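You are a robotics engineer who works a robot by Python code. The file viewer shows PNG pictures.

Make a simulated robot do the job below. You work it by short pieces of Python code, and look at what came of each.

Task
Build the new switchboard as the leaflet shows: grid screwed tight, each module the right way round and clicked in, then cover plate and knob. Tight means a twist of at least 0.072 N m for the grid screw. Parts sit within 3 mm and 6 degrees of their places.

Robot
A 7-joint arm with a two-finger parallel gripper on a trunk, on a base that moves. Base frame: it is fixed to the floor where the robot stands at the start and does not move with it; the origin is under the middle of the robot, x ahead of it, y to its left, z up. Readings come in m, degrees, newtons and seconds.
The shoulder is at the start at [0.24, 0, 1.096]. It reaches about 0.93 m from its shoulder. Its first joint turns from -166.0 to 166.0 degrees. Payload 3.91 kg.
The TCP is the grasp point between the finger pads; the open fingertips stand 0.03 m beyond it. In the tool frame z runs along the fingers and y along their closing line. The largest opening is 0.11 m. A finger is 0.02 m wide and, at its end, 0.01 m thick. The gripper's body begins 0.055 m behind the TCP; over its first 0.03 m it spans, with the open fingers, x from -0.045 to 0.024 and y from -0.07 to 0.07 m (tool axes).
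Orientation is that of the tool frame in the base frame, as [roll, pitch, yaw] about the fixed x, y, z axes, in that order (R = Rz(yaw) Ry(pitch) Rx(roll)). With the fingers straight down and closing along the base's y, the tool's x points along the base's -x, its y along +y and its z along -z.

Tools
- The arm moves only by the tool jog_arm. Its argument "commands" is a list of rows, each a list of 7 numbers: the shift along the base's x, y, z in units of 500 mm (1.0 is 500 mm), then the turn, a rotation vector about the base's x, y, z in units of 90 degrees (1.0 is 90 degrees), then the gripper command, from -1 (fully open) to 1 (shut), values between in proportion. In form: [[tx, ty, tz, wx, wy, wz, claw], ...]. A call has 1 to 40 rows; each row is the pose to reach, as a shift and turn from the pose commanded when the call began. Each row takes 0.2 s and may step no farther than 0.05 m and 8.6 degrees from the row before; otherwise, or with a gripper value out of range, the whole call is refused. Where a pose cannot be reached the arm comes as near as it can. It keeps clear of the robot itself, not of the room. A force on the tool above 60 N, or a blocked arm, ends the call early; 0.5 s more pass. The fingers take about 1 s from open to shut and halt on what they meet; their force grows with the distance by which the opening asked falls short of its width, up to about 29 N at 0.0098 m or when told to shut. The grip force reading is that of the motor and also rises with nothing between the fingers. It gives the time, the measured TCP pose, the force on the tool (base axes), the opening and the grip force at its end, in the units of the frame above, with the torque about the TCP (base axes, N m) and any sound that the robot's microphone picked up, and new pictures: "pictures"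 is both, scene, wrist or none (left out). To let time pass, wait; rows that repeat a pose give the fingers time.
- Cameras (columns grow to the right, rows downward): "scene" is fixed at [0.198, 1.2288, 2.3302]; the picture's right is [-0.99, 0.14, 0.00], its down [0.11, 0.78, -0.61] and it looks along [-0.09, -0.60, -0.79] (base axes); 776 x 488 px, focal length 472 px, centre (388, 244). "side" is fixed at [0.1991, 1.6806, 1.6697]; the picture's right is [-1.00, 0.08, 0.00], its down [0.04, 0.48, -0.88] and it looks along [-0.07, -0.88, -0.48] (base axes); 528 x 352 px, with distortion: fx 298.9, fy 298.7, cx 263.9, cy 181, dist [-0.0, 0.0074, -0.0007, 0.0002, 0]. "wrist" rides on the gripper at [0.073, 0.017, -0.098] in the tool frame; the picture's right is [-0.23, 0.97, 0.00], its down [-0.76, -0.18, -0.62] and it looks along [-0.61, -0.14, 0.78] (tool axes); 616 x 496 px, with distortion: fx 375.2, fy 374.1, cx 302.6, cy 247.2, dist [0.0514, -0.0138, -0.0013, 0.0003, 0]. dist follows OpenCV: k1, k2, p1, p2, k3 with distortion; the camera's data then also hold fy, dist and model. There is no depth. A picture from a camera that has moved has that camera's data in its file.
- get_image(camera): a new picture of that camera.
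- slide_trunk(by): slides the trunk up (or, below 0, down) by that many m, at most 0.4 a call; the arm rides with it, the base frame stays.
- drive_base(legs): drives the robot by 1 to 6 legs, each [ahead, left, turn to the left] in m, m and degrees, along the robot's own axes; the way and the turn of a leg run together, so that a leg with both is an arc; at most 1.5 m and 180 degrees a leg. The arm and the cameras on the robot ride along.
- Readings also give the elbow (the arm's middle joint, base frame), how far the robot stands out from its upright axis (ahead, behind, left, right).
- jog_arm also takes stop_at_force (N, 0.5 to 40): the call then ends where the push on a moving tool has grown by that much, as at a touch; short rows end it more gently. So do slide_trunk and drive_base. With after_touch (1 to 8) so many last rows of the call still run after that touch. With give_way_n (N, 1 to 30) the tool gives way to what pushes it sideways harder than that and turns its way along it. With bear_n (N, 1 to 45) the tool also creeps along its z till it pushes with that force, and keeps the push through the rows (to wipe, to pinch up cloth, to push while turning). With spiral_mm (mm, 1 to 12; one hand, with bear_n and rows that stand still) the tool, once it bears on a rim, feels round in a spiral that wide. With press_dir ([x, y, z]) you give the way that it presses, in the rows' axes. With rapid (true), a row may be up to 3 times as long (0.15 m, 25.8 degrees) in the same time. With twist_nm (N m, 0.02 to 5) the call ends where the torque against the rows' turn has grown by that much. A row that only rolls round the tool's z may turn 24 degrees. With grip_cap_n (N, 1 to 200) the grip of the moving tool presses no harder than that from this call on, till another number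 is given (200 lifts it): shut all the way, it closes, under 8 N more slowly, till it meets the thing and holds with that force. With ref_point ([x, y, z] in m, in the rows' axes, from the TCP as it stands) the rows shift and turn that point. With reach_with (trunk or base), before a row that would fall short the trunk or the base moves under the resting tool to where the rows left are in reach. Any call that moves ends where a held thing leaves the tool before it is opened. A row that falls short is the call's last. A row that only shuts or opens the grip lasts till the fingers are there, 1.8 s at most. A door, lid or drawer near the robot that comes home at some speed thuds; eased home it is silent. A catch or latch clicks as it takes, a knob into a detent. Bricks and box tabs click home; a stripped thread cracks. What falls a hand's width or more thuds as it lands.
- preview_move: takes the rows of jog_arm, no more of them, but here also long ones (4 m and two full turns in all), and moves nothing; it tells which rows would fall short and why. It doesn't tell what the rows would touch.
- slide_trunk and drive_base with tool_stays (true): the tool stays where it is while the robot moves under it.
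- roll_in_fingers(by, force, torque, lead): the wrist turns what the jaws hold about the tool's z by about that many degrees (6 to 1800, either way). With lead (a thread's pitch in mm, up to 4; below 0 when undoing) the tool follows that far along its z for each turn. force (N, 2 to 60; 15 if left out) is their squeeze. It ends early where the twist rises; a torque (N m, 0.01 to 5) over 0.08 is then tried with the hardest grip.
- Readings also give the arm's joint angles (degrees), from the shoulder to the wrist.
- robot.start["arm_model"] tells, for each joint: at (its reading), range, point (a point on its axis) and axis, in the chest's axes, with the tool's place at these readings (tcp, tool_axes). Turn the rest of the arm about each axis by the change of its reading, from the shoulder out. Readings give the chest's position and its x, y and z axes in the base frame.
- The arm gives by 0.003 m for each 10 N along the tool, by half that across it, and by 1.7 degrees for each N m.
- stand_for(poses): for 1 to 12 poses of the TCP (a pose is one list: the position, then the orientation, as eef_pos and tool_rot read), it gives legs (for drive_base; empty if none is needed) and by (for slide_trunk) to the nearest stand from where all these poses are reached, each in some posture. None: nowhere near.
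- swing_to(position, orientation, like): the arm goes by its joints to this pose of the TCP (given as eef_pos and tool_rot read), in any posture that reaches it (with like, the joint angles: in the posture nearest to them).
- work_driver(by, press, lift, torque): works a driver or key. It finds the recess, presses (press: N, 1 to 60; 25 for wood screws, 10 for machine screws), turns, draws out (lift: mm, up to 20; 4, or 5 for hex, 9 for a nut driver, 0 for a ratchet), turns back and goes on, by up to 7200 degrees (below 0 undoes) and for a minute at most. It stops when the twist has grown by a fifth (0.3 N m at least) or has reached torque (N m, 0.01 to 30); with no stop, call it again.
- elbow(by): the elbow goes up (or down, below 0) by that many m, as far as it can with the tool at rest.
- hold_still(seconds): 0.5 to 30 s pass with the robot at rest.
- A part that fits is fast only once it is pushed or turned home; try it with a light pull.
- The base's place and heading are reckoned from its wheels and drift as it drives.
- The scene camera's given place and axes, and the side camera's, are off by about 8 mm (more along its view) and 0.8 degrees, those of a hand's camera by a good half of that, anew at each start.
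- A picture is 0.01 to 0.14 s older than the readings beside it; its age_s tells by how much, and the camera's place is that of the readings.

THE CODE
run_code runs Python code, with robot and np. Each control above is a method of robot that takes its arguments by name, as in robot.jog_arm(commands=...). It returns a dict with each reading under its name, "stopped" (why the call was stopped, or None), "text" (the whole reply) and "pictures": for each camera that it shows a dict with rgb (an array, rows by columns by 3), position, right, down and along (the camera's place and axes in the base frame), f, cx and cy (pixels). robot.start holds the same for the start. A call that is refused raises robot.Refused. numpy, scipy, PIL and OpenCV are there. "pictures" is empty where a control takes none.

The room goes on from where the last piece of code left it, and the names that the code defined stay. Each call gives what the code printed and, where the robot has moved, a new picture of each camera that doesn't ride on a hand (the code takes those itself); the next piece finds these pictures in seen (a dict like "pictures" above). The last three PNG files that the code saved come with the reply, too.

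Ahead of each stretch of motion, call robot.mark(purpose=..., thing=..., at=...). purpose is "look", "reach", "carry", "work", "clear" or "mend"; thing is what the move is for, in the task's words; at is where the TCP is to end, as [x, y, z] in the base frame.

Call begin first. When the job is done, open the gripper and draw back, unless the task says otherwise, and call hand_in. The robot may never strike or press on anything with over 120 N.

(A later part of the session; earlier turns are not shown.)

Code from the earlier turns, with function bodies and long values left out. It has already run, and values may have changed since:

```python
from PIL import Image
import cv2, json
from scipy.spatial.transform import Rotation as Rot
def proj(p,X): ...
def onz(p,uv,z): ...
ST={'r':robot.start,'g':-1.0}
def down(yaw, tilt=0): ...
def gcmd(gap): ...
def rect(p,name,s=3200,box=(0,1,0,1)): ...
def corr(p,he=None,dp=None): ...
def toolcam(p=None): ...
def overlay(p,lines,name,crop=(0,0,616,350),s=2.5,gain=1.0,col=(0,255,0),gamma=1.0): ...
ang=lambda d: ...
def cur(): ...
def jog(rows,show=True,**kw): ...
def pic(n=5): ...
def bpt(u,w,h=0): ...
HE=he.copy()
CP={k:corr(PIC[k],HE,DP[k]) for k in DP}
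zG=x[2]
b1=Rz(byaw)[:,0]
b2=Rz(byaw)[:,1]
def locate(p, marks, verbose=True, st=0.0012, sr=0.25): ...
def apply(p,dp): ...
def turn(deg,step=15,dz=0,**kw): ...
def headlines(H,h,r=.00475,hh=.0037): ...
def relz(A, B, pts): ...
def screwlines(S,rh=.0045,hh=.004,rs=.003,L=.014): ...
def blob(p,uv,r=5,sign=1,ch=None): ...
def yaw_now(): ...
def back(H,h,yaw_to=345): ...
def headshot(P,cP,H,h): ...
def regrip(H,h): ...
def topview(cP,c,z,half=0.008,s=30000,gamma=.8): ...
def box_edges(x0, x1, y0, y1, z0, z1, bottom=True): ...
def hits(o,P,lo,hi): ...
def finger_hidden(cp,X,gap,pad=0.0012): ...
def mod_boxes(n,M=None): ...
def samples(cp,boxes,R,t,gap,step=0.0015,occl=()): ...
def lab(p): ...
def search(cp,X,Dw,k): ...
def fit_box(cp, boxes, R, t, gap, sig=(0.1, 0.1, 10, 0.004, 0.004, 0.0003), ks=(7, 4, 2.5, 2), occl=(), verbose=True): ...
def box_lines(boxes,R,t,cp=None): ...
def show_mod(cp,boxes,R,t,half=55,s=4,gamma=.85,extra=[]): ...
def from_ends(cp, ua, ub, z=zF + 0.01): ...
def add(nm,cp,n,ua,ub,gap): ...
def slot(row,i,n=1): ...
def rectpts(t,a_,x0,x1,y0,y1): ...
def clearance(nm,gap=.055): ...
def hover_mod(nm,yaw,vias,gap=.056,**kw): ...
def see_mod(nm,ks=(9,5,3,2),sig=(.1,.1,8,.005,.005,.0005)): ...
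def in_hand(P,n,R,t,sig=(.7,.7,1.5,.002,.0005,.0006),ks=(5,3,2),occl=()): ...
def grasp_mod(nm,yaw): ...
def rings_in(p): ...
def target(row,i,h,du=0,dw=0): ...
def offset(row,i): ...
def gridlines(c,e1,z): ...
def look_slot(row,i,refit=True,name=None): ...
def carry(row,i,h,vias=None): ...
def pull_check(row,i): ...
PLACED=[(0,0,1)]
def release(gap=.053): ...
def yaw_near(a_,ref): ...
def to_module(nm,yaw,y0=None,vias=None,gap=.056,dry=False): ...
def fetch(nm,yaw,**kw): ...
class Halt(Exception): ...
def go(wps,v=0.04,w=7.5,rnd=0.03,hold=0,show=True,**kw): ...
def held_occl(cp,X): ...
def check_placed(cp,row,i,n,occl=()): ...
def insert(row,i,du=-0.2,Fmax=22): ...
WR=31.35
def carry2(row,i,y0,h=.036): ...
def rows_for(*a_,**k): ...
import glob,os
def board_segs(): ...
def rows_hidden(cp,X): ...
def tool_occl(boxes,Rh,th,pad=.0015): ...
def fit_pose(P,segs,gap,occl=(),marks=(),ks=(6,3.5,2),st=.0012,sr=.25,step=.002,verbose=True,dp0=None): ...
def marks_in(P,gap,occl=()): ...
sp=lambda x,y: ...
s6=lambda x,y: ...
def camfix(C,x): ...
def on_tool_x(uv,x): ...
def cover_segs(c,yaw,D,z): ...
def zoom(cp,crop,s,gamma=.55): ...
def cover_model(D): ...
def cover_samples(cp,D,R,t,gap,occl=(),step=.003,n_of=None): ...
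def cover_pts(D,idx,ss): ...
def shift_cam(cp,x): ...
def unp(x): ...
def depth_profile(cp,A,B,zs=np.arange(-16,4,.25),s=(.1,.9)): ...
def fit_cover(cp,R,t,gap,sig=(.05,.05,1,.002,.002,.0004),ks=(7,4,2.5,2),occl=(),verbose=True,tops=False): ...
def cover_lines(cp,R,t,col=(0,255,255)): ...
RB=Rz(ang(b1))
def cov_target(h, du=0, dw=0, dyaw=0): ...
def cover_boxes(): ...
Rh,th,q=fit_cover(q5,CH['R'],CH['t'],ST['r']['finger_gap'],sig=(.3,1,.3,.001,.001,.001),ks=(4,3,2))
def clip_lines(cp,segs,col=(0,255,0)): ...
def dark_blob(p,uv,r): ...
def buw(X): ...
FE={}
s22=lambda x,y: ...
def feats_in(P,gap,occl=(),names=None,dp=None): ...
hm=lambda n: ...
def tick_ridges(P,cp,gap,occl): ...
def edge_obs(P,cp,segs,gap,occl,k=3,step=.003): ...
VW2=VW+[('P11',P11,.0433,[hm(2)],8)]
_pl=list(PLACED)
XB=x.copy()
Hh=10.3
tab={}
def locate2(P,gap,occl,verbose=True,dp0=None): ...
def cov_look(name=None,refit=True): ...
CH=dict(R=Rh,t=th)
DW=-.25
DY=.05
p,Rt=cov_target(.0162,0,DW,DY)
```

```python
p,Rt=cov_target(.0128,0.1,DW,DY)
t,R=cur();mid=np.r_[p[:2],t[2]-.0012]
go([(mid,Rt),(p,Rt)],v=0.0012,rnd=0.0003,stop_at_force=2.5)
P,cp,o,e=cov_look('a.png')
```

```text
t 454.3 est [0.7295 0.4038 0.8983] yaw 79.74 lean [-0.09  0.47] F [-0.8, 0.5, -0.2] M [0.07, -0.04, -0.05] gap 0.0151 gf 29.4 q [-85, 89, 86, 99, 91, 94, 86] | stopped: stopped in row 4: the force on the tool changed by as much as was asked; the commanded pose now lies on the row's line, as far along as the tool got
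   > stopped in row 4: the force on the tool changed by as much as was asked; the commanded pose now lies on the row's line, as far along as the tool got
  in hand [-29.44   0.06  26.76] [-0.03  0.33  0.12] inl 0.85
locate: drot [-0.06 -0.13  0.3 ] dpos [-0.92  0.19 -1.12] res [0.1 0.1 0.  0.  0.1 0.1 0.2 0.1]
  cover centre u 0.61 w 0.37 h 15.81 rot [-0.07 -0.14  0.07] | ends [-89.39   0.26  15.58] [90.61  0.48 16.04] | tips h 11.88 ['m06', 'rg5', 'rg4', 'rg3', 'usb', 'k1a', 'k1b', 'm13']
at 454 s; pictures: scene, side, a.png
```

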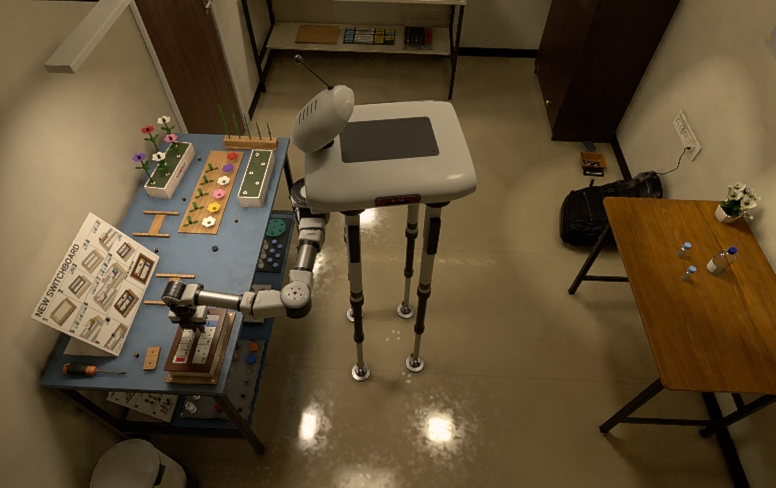

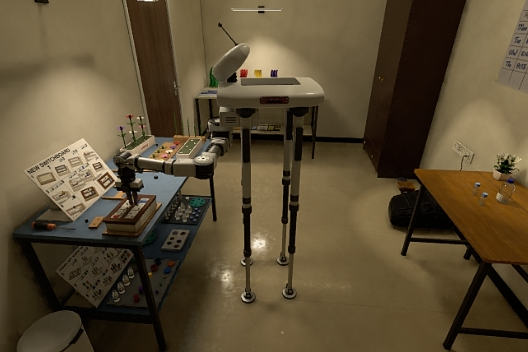

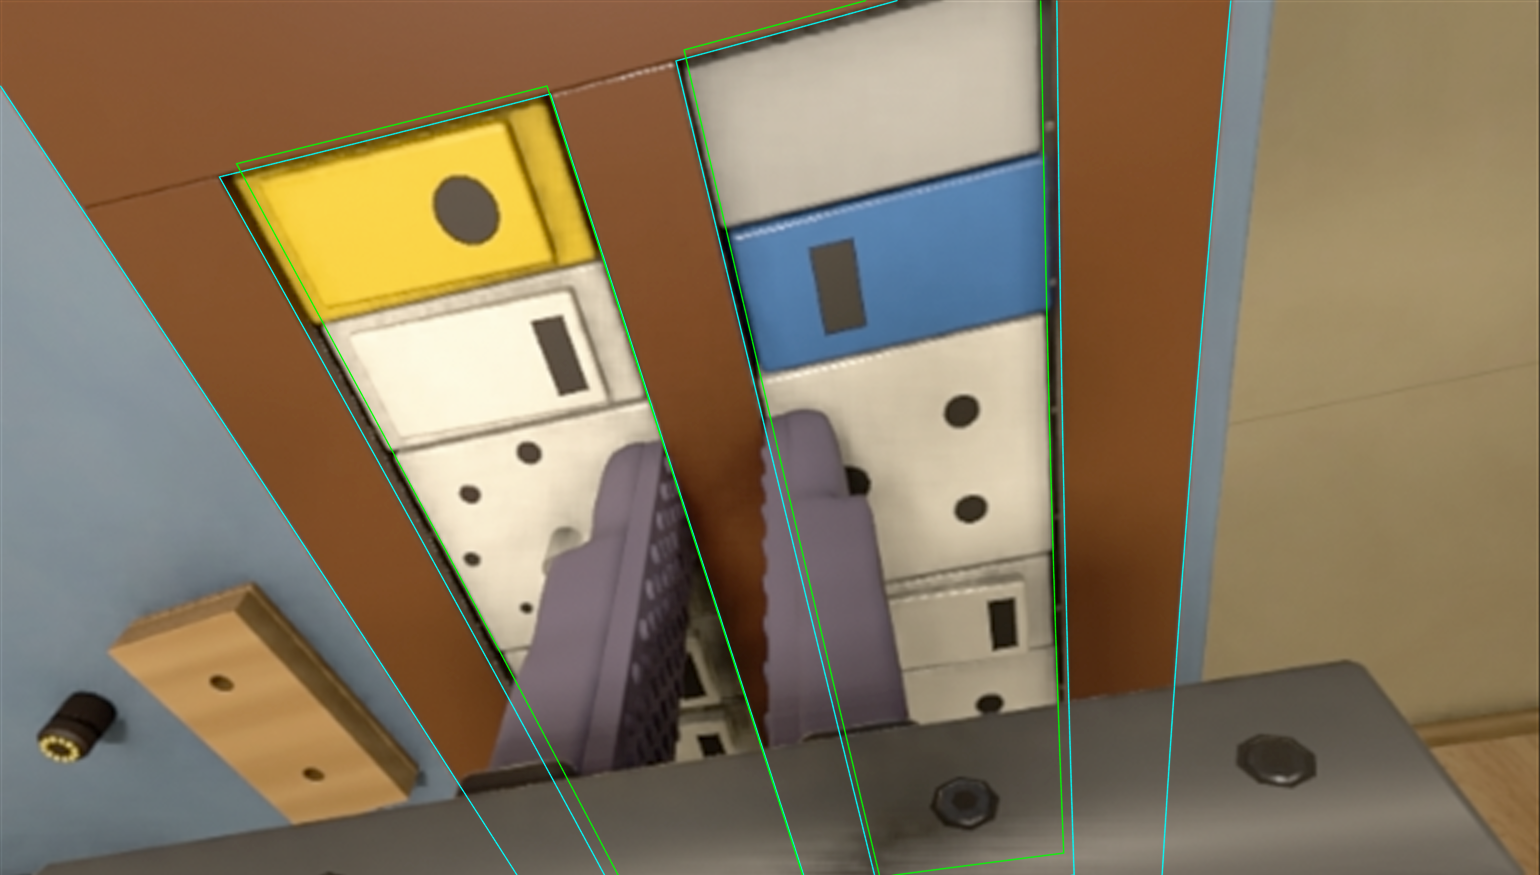

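```python
p,Rt=cov_target(.0142,0.15,DW,DY)
t,R=cur();mid=np.r_[p[:2],t[2]-.0003]
go([(mid,Rt),(p,Rt)],v=0.0012,rnd=0.0002,hold=2)
P,cp,o,e=cov_look('a.png')
```

```text
t 455.1 est [0.7303 0.4048 0.8972] yaw 79.78 lean [-0.07  0.1 ] F [-0.8, 0.9, 2.1] M [-0.04, -0.01, -0.01] gap 0.0151 gf 29.6 q [-85, 89, 86, 99, 90, 94, 86] | stopped: None
   > mean force: [0.64, 0.44, 1.75]
  in hand [-29.41   0.08  26.8 ] [0.02 0.39 0.13] inl 0.80
locate: drot [-0.17 -0.1   0.21] dpos [-1.01 -1.26 -0.61] res [0.  0.1 0.  0.1 0.1 0.1]
  cover centre u 0.16 w -0.41 h 14.98 rot [-0.14  0.32  0.02] | ends [-89.84  -0.44  15.49] [90.15 -0.38 14.47] | tips h 11.29 ['rg5', 'rg4', 'rg3', 'k1a', 'k1b', 'm13']
at 455 s; pictures: scene, side, a.png
```

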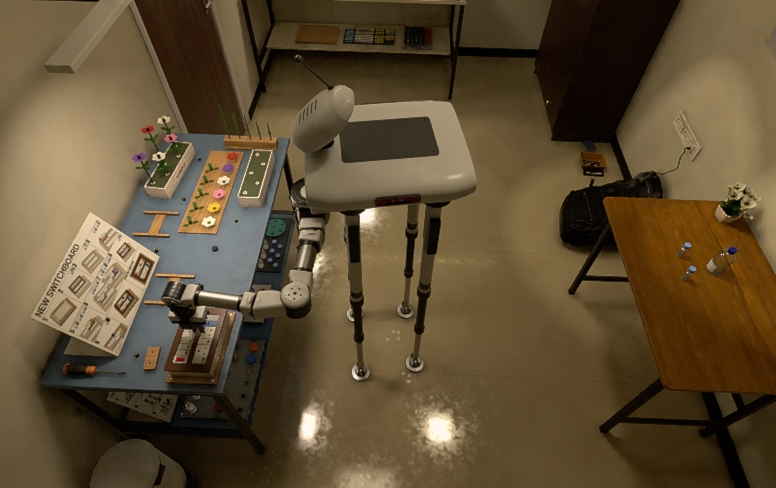

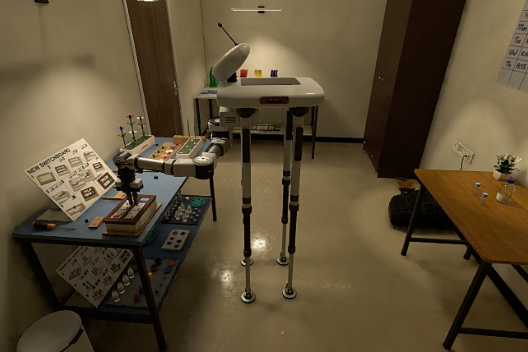

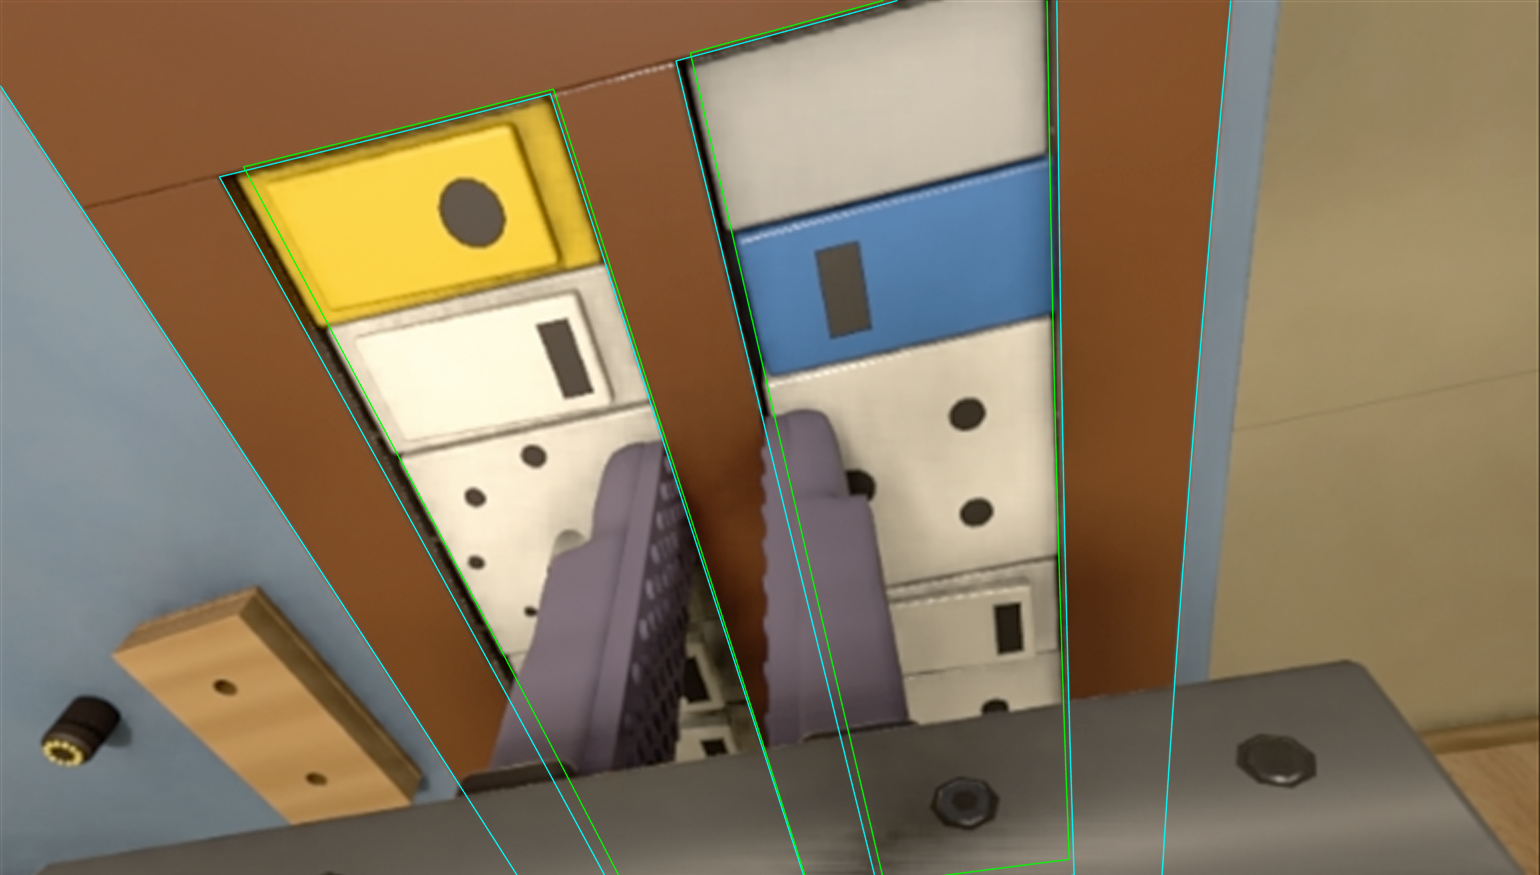

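```python
robot.mark(purpose='clear',thing='cover plate',at=(cur()[0]+[0,0,.001]).tolist())
tt,Rt_=cur();Rc0=Rt_@CH['R'];tc0=tt+Rt_@CH['t']
jog([[0,0,.0006/.5,0,0,0,gcmd(.023)]]);print(ST['r']['text'])
def cov_free(R0,t0,name='a.png',ks=(12,8,5,3,2),sig=(1.5,1.5,.4,.001,.001,.004)):
    P=pic(5);g=ST['r']['finger_gap'];dp,nm=locate2(P,g,[]);cp=apply(P,dp)
    R,t,q=fit_cover(cp,R0,t0,g,sig=sig,ks=ks,tops=False)
    e=np.degrees(Rot.from_matrix(RB.T@R).as_rotvec());print('  cover centre',buw(t).round(2),'rot',e.round(2),'| ends',buw(t+R@[-.09,0,0]).round(2),buw(t+R@[.09,0,0]).round(2))
    overlay(cp,cover_lines(cp,R,t),name,gamma=.8);return P,cp,R,t
P,cp,Rcv,tcv=cov_free(RB,tc0-[0,0,.002]);overlay(cp,[],'b.png',gamma=.7);
```

```text
t 455.9 est [0.7297 0.4041 0.8972] yaw 79.86 lean [-0.03  0.04] F [0.1, 0.8, -0.7] M [0.01, -0.01, 0.01] gap 0.0232 gf 0.0 q [-85, 89, 86, 99, 90, 94, 86] | stopped: None
time_s: 455.9
eef_pos: [0.7303, 0.4048, 0.8972]
tool_rot: [179.9, 0.1, -100.2]
force: [0.1, 0.8, -0.7]
moment: [0.01, -0.01, 0.01]
finger_gap: 0.0232
gripper_force: 0.0
joint angles: [-85.0, 89.0, 86.0, 98.9, 90.4, 94.2, 86.2]
elbow: [0.3739, 0.4581, 1.0733]
joints allow a turn about the tool's z of: [80.0, -260.0]
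trunk travel left (down, up): [-0.595, 0.087]
robot x, y, heading: [0.064, 0.1024, 0.0]
stands out: [0.723, 0.34, 0.413, 0.34]
chest position: [0.2068, 0.0994, 1.08]
chest axes: [[1.0, -0.001, 0.0], [0.001, 1.0, 0.0], [0.0, 0.0, 1.0]]
locate: drot [-0.03 -0.19  0.09] dpos [-0.48 -0.54 -0.57] res [0.1 0.  0.1 0.1 0.1 0.2 0.2 0.4]
 cover fit: n 362 inl 0.75 d [-0.02  0.34  1.28] rot [ 0.16  0.23 -0.15] {'o0': (0.1, 57), 'o2': (0.0, 55), 'n0_': (-0.9, 28), 'n2_': (-0.4, 59), 'n3': (0.3, 12), 'f0': (-0.2, 35), 'f0_': (0.7, 35), 'f2': (-0.2, 59), 'f3': (-0.0, 22)}
  cover centre [ 0.49 -0.33 14.26] rot [ 0.25 -0.11 -0.15] | ends [-89.51  -0.09  14.08] [90.49 -0.56 14.44]
at 456 s; pictures: scene, side, a.png, b.png
```

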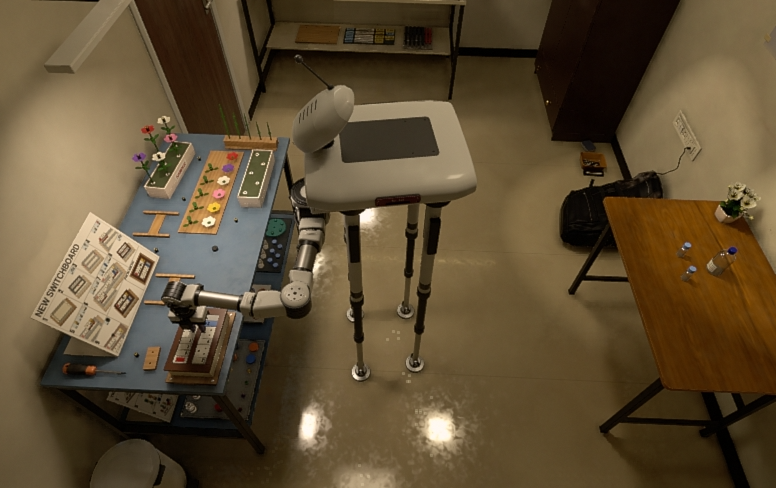

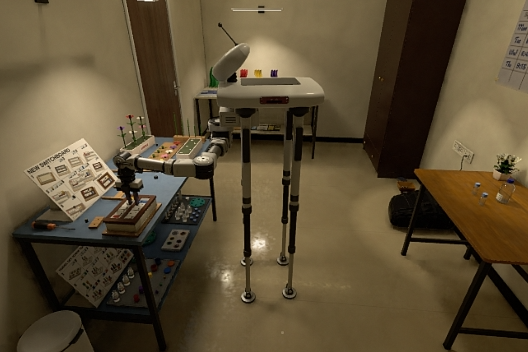

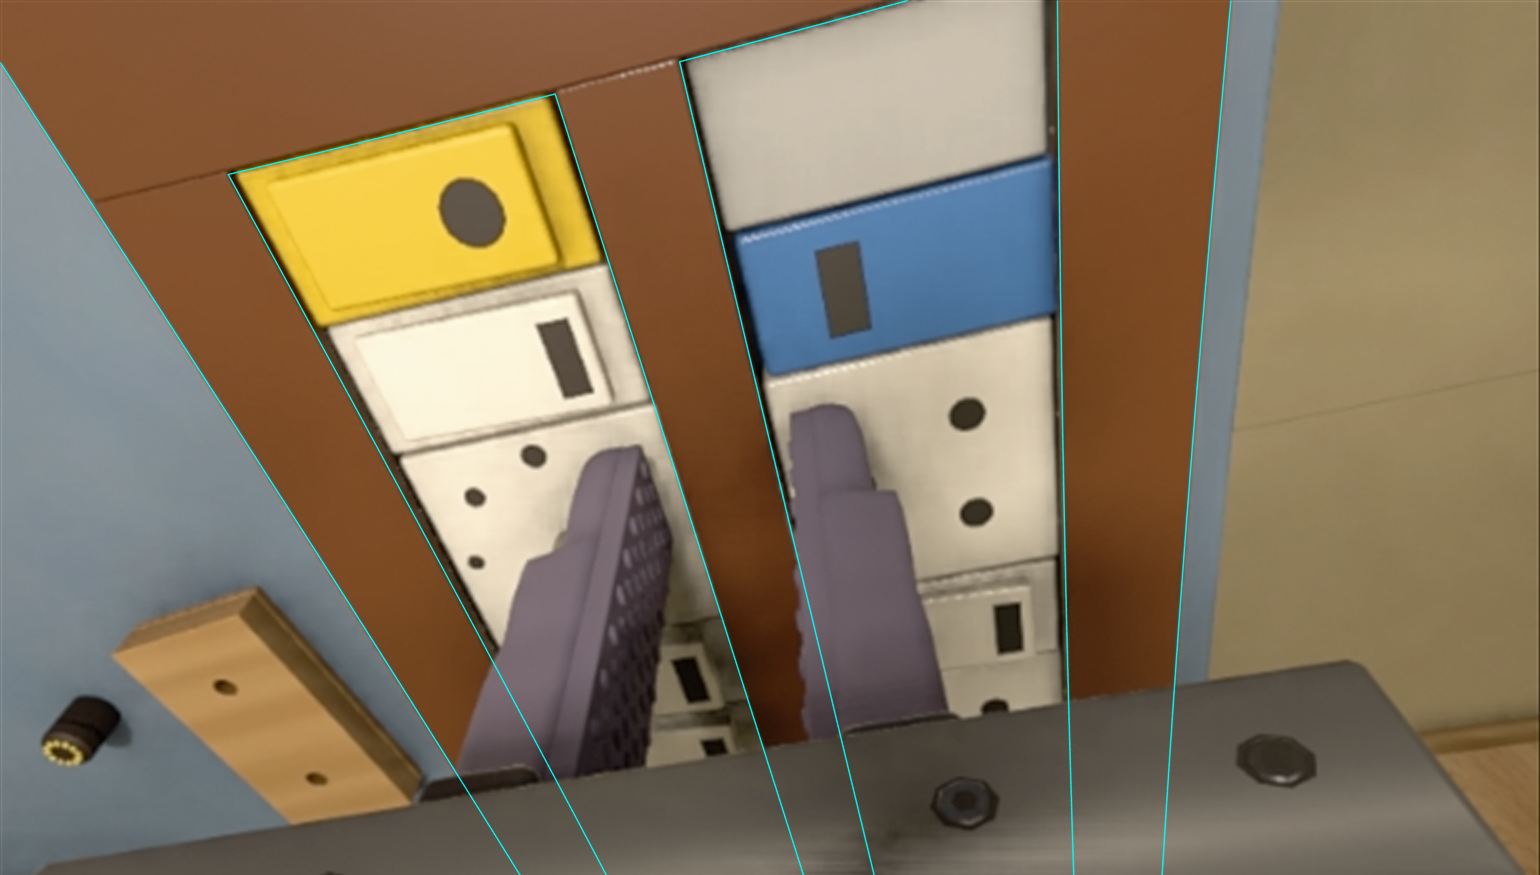

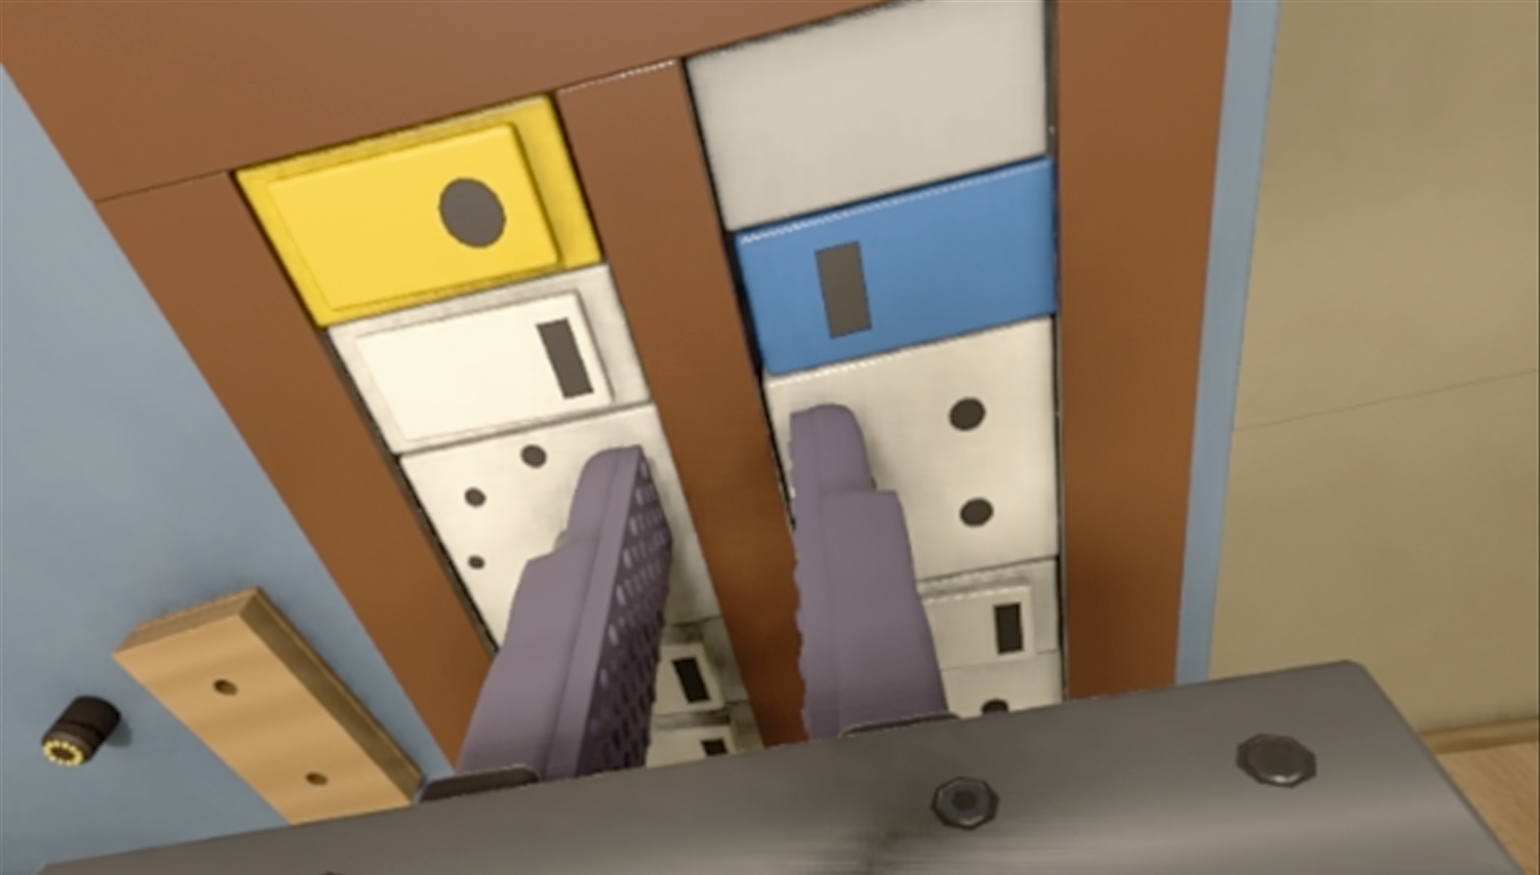

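```python
yb=ang(b1);tip=lambda u,w,h:bpt(u,w,h+30.5)
robot.mark(purpose='reach',thing='cover plate',at=tip(0,0,14.3).tolist())
t,R=cur()
go([(t+[0,0,.014],None),(tip(-8,0,29),down(yb),gcmd(.075)),(tip(0,-.2,25),down(yb),-1),(tip(0,-.2,19),down(yb),-1)],v=0.009,rnd=0.005)
P,cp,Rcv,tcv=cov_free(Rcv,tcv,ks=(4,3,2),sig=(.5,.5,.3,.0007,.0007,.0015));print('tcp',buw(cur()[0])-[0,0,30.5],ST['r']['finger_gap'])
```

```text
t 457.6 est [0.7333 0.4334 0.9049] yaw 79.55 lean [-0.4   0.02] F [0.6, 0.2, 0.4] M [0.01, -0.03, -0.01] gap 0.1096 gf 0.1 q [-85, 90, 86, 94, 90, 95, 91] | stopped: None
locate: drot [-0.03 -0.13  0.11] dpos [-0.39  0.2  -0.17] res [0.4 0.1 0.1 0.  0.1 0.1 0.3 0.8 0.1 0.3 0.2 0.9 0.7 0.3]
 cover fit: n 388 inl 0.68 d [-0.01  0.    0.01] rot [0.02 0.02 0.04] {'o0': (0.0, 49), 'o2': (0.0, 23), 'n0_': (-0.5, 68), 'n2_': (0.2, 63), 'f0': (-0.2, 42), 'f0_': (0.8, 75), 'f2': (-0.1, 68)}
  cover centre [ 0.49 -0.31 14.27] rot [ 0.27 -0.13 -0.11] | ends [-89.51  -0.14  14.06] [90.49 -0.49 14.48]
tcp [ 0.7016  1.096  19.4742] 0.1096
at 458 s; pictures: scene, side, a.png
```

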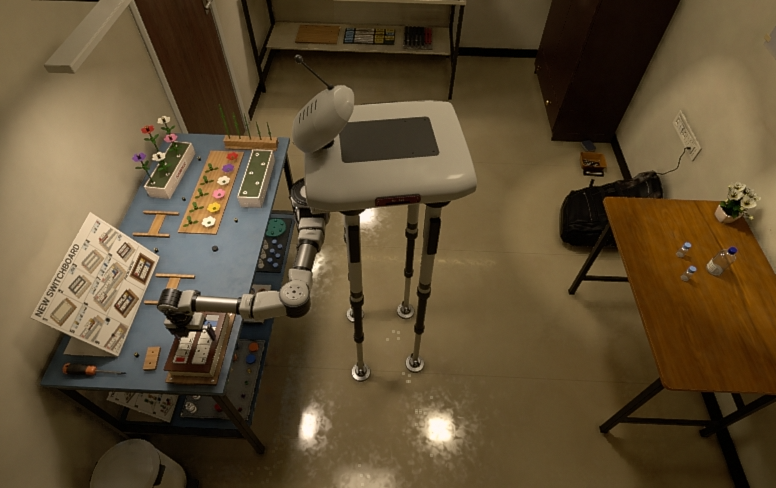

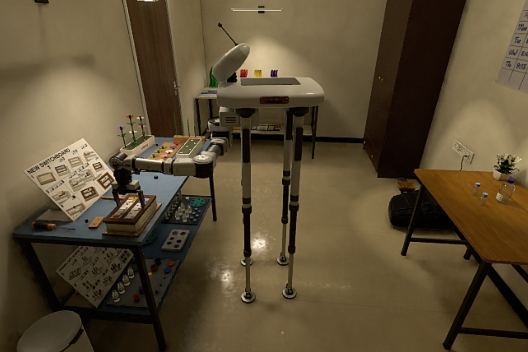

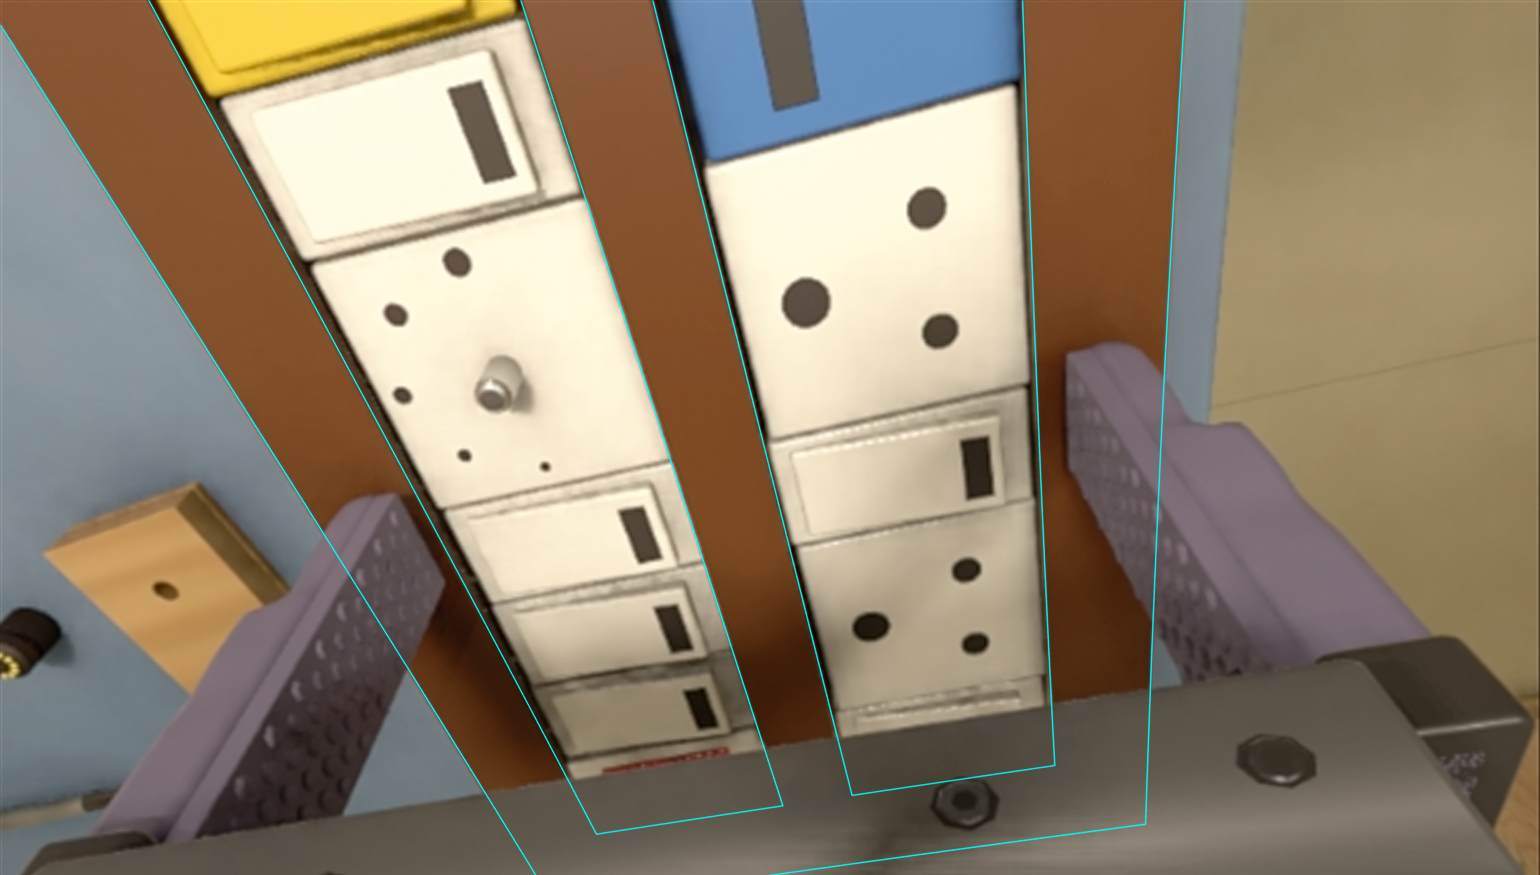

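```python
robot.mark(purpose='work',thing='cover plate',at=tip(0,0,8).tolist())
r=go([(tip(0.5,0.1,16),down(yb)),(tip(0.5,0.1,0),down(yb))],v=0.002,rnd=0.0005,stop_at_force=20)
P,cp,Rcv,tcv=cov_free(Rcv,np.r_[tcv[:2],cur()[0][2]-.0305],ks=(9,6,4,3,2),sig=(1,1.5,.3,.0007,.0007,.002));print('tips',buw(cur()[0])-[0,0,30.5]);overlay(cp,[],'b.png',gamma=.7);
```

```text
t 460.1 est [0.735  0.4325 0.8998] yaw 79.51 lean [-0.39  0.13] F [1.0, 0.8, 3.6] M [-0.01, -0.01, 0.02] gap 0.1098 gf 0.0 q [-84, 90, 86, 94, 90, 94, 91] | stopped: stopped in row 10: the force on the tool changed by as much as was asked; the commanded pose now lies on the row's line, as far along as the tool got
   > stopped in row 10: the force on the tool changed by as much as was asked; the commanded pose now lies on the row's line, as far along as the tool got
locate: drot [-0.07 -0.17  0.17] dpos [ 0.33 -0.01 -0.32] res [0.5 0.1 0.1 0.  0.  0.1 0.3 0.7 0.2 0.2 0.1 0.9 0.7 0.6]
 cover fit: n 364 inl 0.76 d [-0.26  0.05 -0.31] rot [-0.06 -0.04  0.15] {'o0': (0.0, 48), 'o2': (0.0, 23), 'n0_': (-0.6, 66), 'n2_': (-0.3, 45), 'f0': (-0.1, 43), 'f0_': (0.6, 73), 'f2': (-0.0, 66)}
  cover centre [ 0.49 -0.05 14.17] rot [ 0.22 -0.08  0.04] | ends [-89.51  -0.12  14.05] [90.49  0.02 14.3 ]
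tips [ 0.03   -1.5567 14.1589]
at 460 s; pictures: scene, side, a.png, b.png
```

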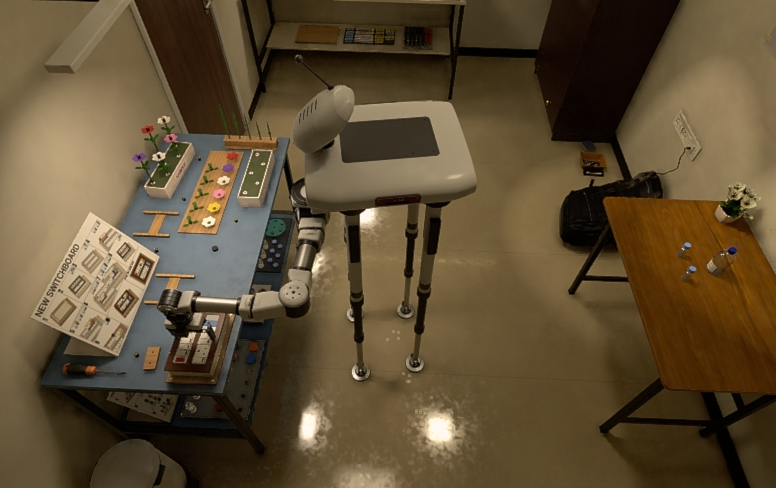

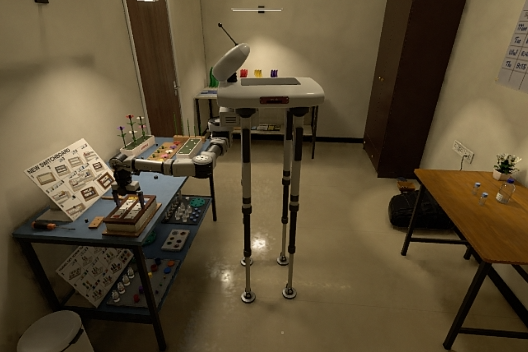

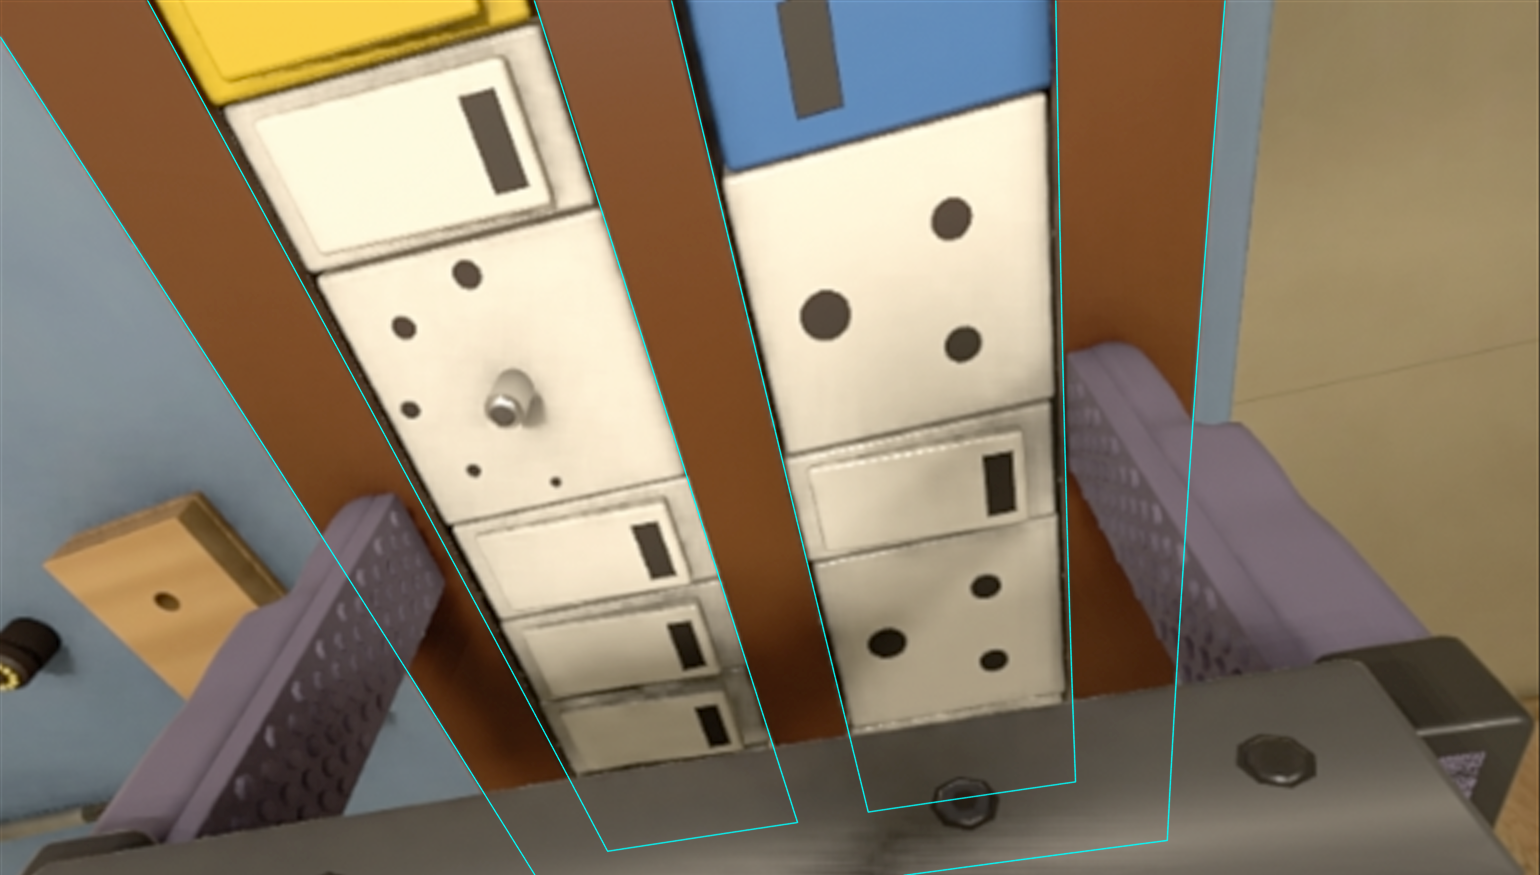

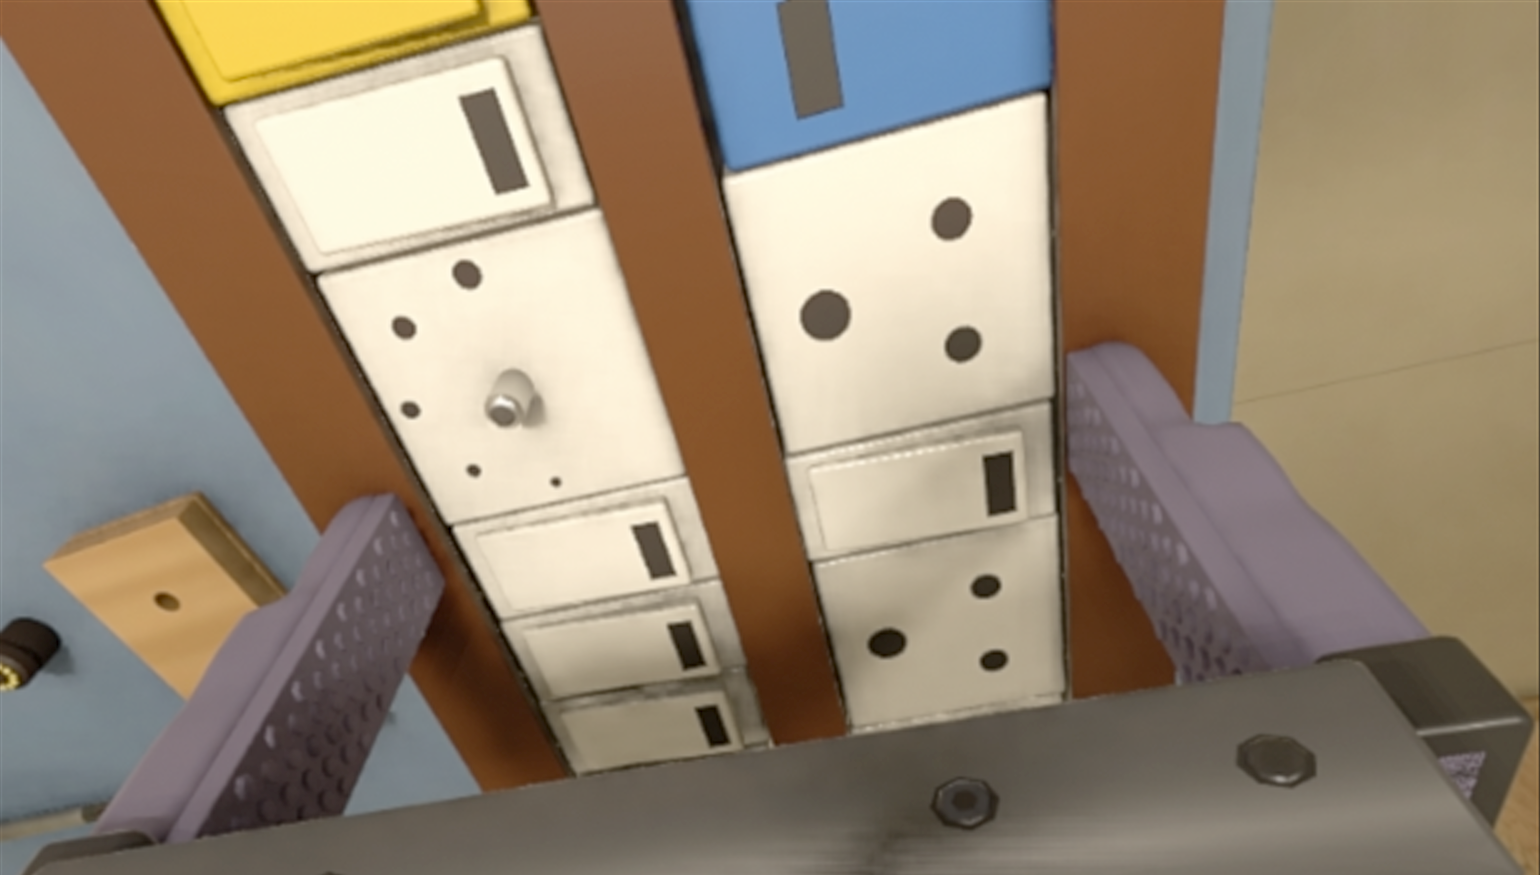

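```python
PP1=pic(10);dp,nm=locate2(PP1,.11,[]);cP1=corr(PP1,HE,dp)
def strip(cp,w0,h,u0=-70,u1=80,half=3.5,su=10,sw=28):
    us=np.arange(u0,u1,1/su);ws=np.arange(w0-half,w0+half,1/sw);Ug,Wg=np.meshgrid(us,ws)
    X=bpt(0,0,h)+(Ug[...,None]*b1+Wg[...,None]*b2)*1e-3;uv=proj(cp,X.reshape(-1,3)).reshape(*Ug.shape,2).astype(np.float32)
    im=cv2.remap(cp['rgb'].astype(np.uint8),uv[...,0],uv[...,1],cv2.INTER_CUBIC);im=(255*(im/255.)**.55).astype(np.uint8)
    for w in range(int(np.ceil(w0-half)),int(w0+half)+1):
        y=int((w-(w0-half))*sw);im[y,::12]=(0,255,0);cv2.putText(im,str(w),(2,y+4),0,.4,(0,255,255),1)
    for u_ in range(-60,81,20): cv2.putText(im,str(u_),(int((u_-u0)*su),10),0,.4,(255,0,255),1)
    return im,ws
rows_=[strip(cP1,w0,10.4)[0] for w0 in(-54.5,-9.5,7.5,54)]
Image.fromarray(np.vstack([np.vstack([r_,np.zeros((6,r_.shape[1],3),np.uint8)]) for r_ in rows_])).save('a.png');print(buw(cP1['position']))
im=rect(CP['L2'],'b.png',s=3800) if False else None
for k in('L1','L2','L3'): rect(CP[k],k+'.png',s=3600)
Image.fromarray(np.array(Image.open('L2.png'))).save('b.png');os.remove('L1.png');os.remove('L2.png');os.remove('L3.png')
```

```text
locate: drot [ 0.   -0.04 -0.  ] dpos [-0.03  0.   -0.01] res [0.5 0.1 0.1 0.  0.1 0.1 0.3 0.7 0.2 0.2 0.1 0.9 0.7 0.6]
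Traceback (most recent call last):
  File "code134", line 10, in <module>
    rows_=[strip(cP1,w0,10.4)[0] for w0 in(-54.5,-9.5,7.5,54)]
           ~~~~~^^^^^^^^^^^^^
  File "code134", line 7, in strip
    y=int((w-(w0-half))*sw);im[y,::12]=(0,255,0);cv2.putText(im,str(w),(2,y+4),0,.4,(0,255,255),1)
                            ~~^^^^^^^^
IndexError: index 196 is out of bounds for axis 0 with size 196
at 460 s; pictures: none, as the robot has not moved
```

```python
def strip(cp,w0,h,u0=-70,u1=80,half=3.6,su=10,sw=28):
    us=np.arange(u0,u1,1/su);ws=np.arange(w0-half,w0+half,1/sw);Ug,Wg=np.meshgrid(us,ws)
    X=bpt(0,0,h)+(Ug[...,None]*b1+Wg[...,None]*b2)*1e-3;uv=proj(cp,X.reshape(-1,3)).reshape(*Ug.shape,2).astype(np.float32)
    im=cv2.remap(cp['rgb'].astype(np.uint8),uv[...,0],uv[...,1],cv2.INTER_CUBIC);im=(255*(im/255.)**.55).astype(np.uint8)
    for w in range(int(np.ceil(w0-half)),int(np.floor(w0+half))+1):
        y=min(int((w-(w0-half))*sw),len(ws)-1);im[y,::12]=(0,255,0);cv2.putText(im,str(w),(2,y+4),0,.4,(0,255,255),1)
    for u_ in range(-80,81,20): cv2.putText(im,str(u_),(int((u_-u0)*su),10),0,.4,(255,0,255),1)
    return im
def strips(cp,name,**k):
    rows_=[strip(cp,w0,10.4,**k) for w0 in(-54.5,-9.5,7.5,54)]
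    Image.fromarray(np.vstack([np.vstack([r_,np.zeros((6,r_.shape[1],3),np.uint8)]) for r_ in rows_])).save(name);print(buw(cp['position']))
strips(cP1,'a.png')
rect(CP['L2'],'b.png',s=3800);
```

```text
[-78.1097  20.8662 153.0877]
at 460 s; pictures: a.png, b.png
```

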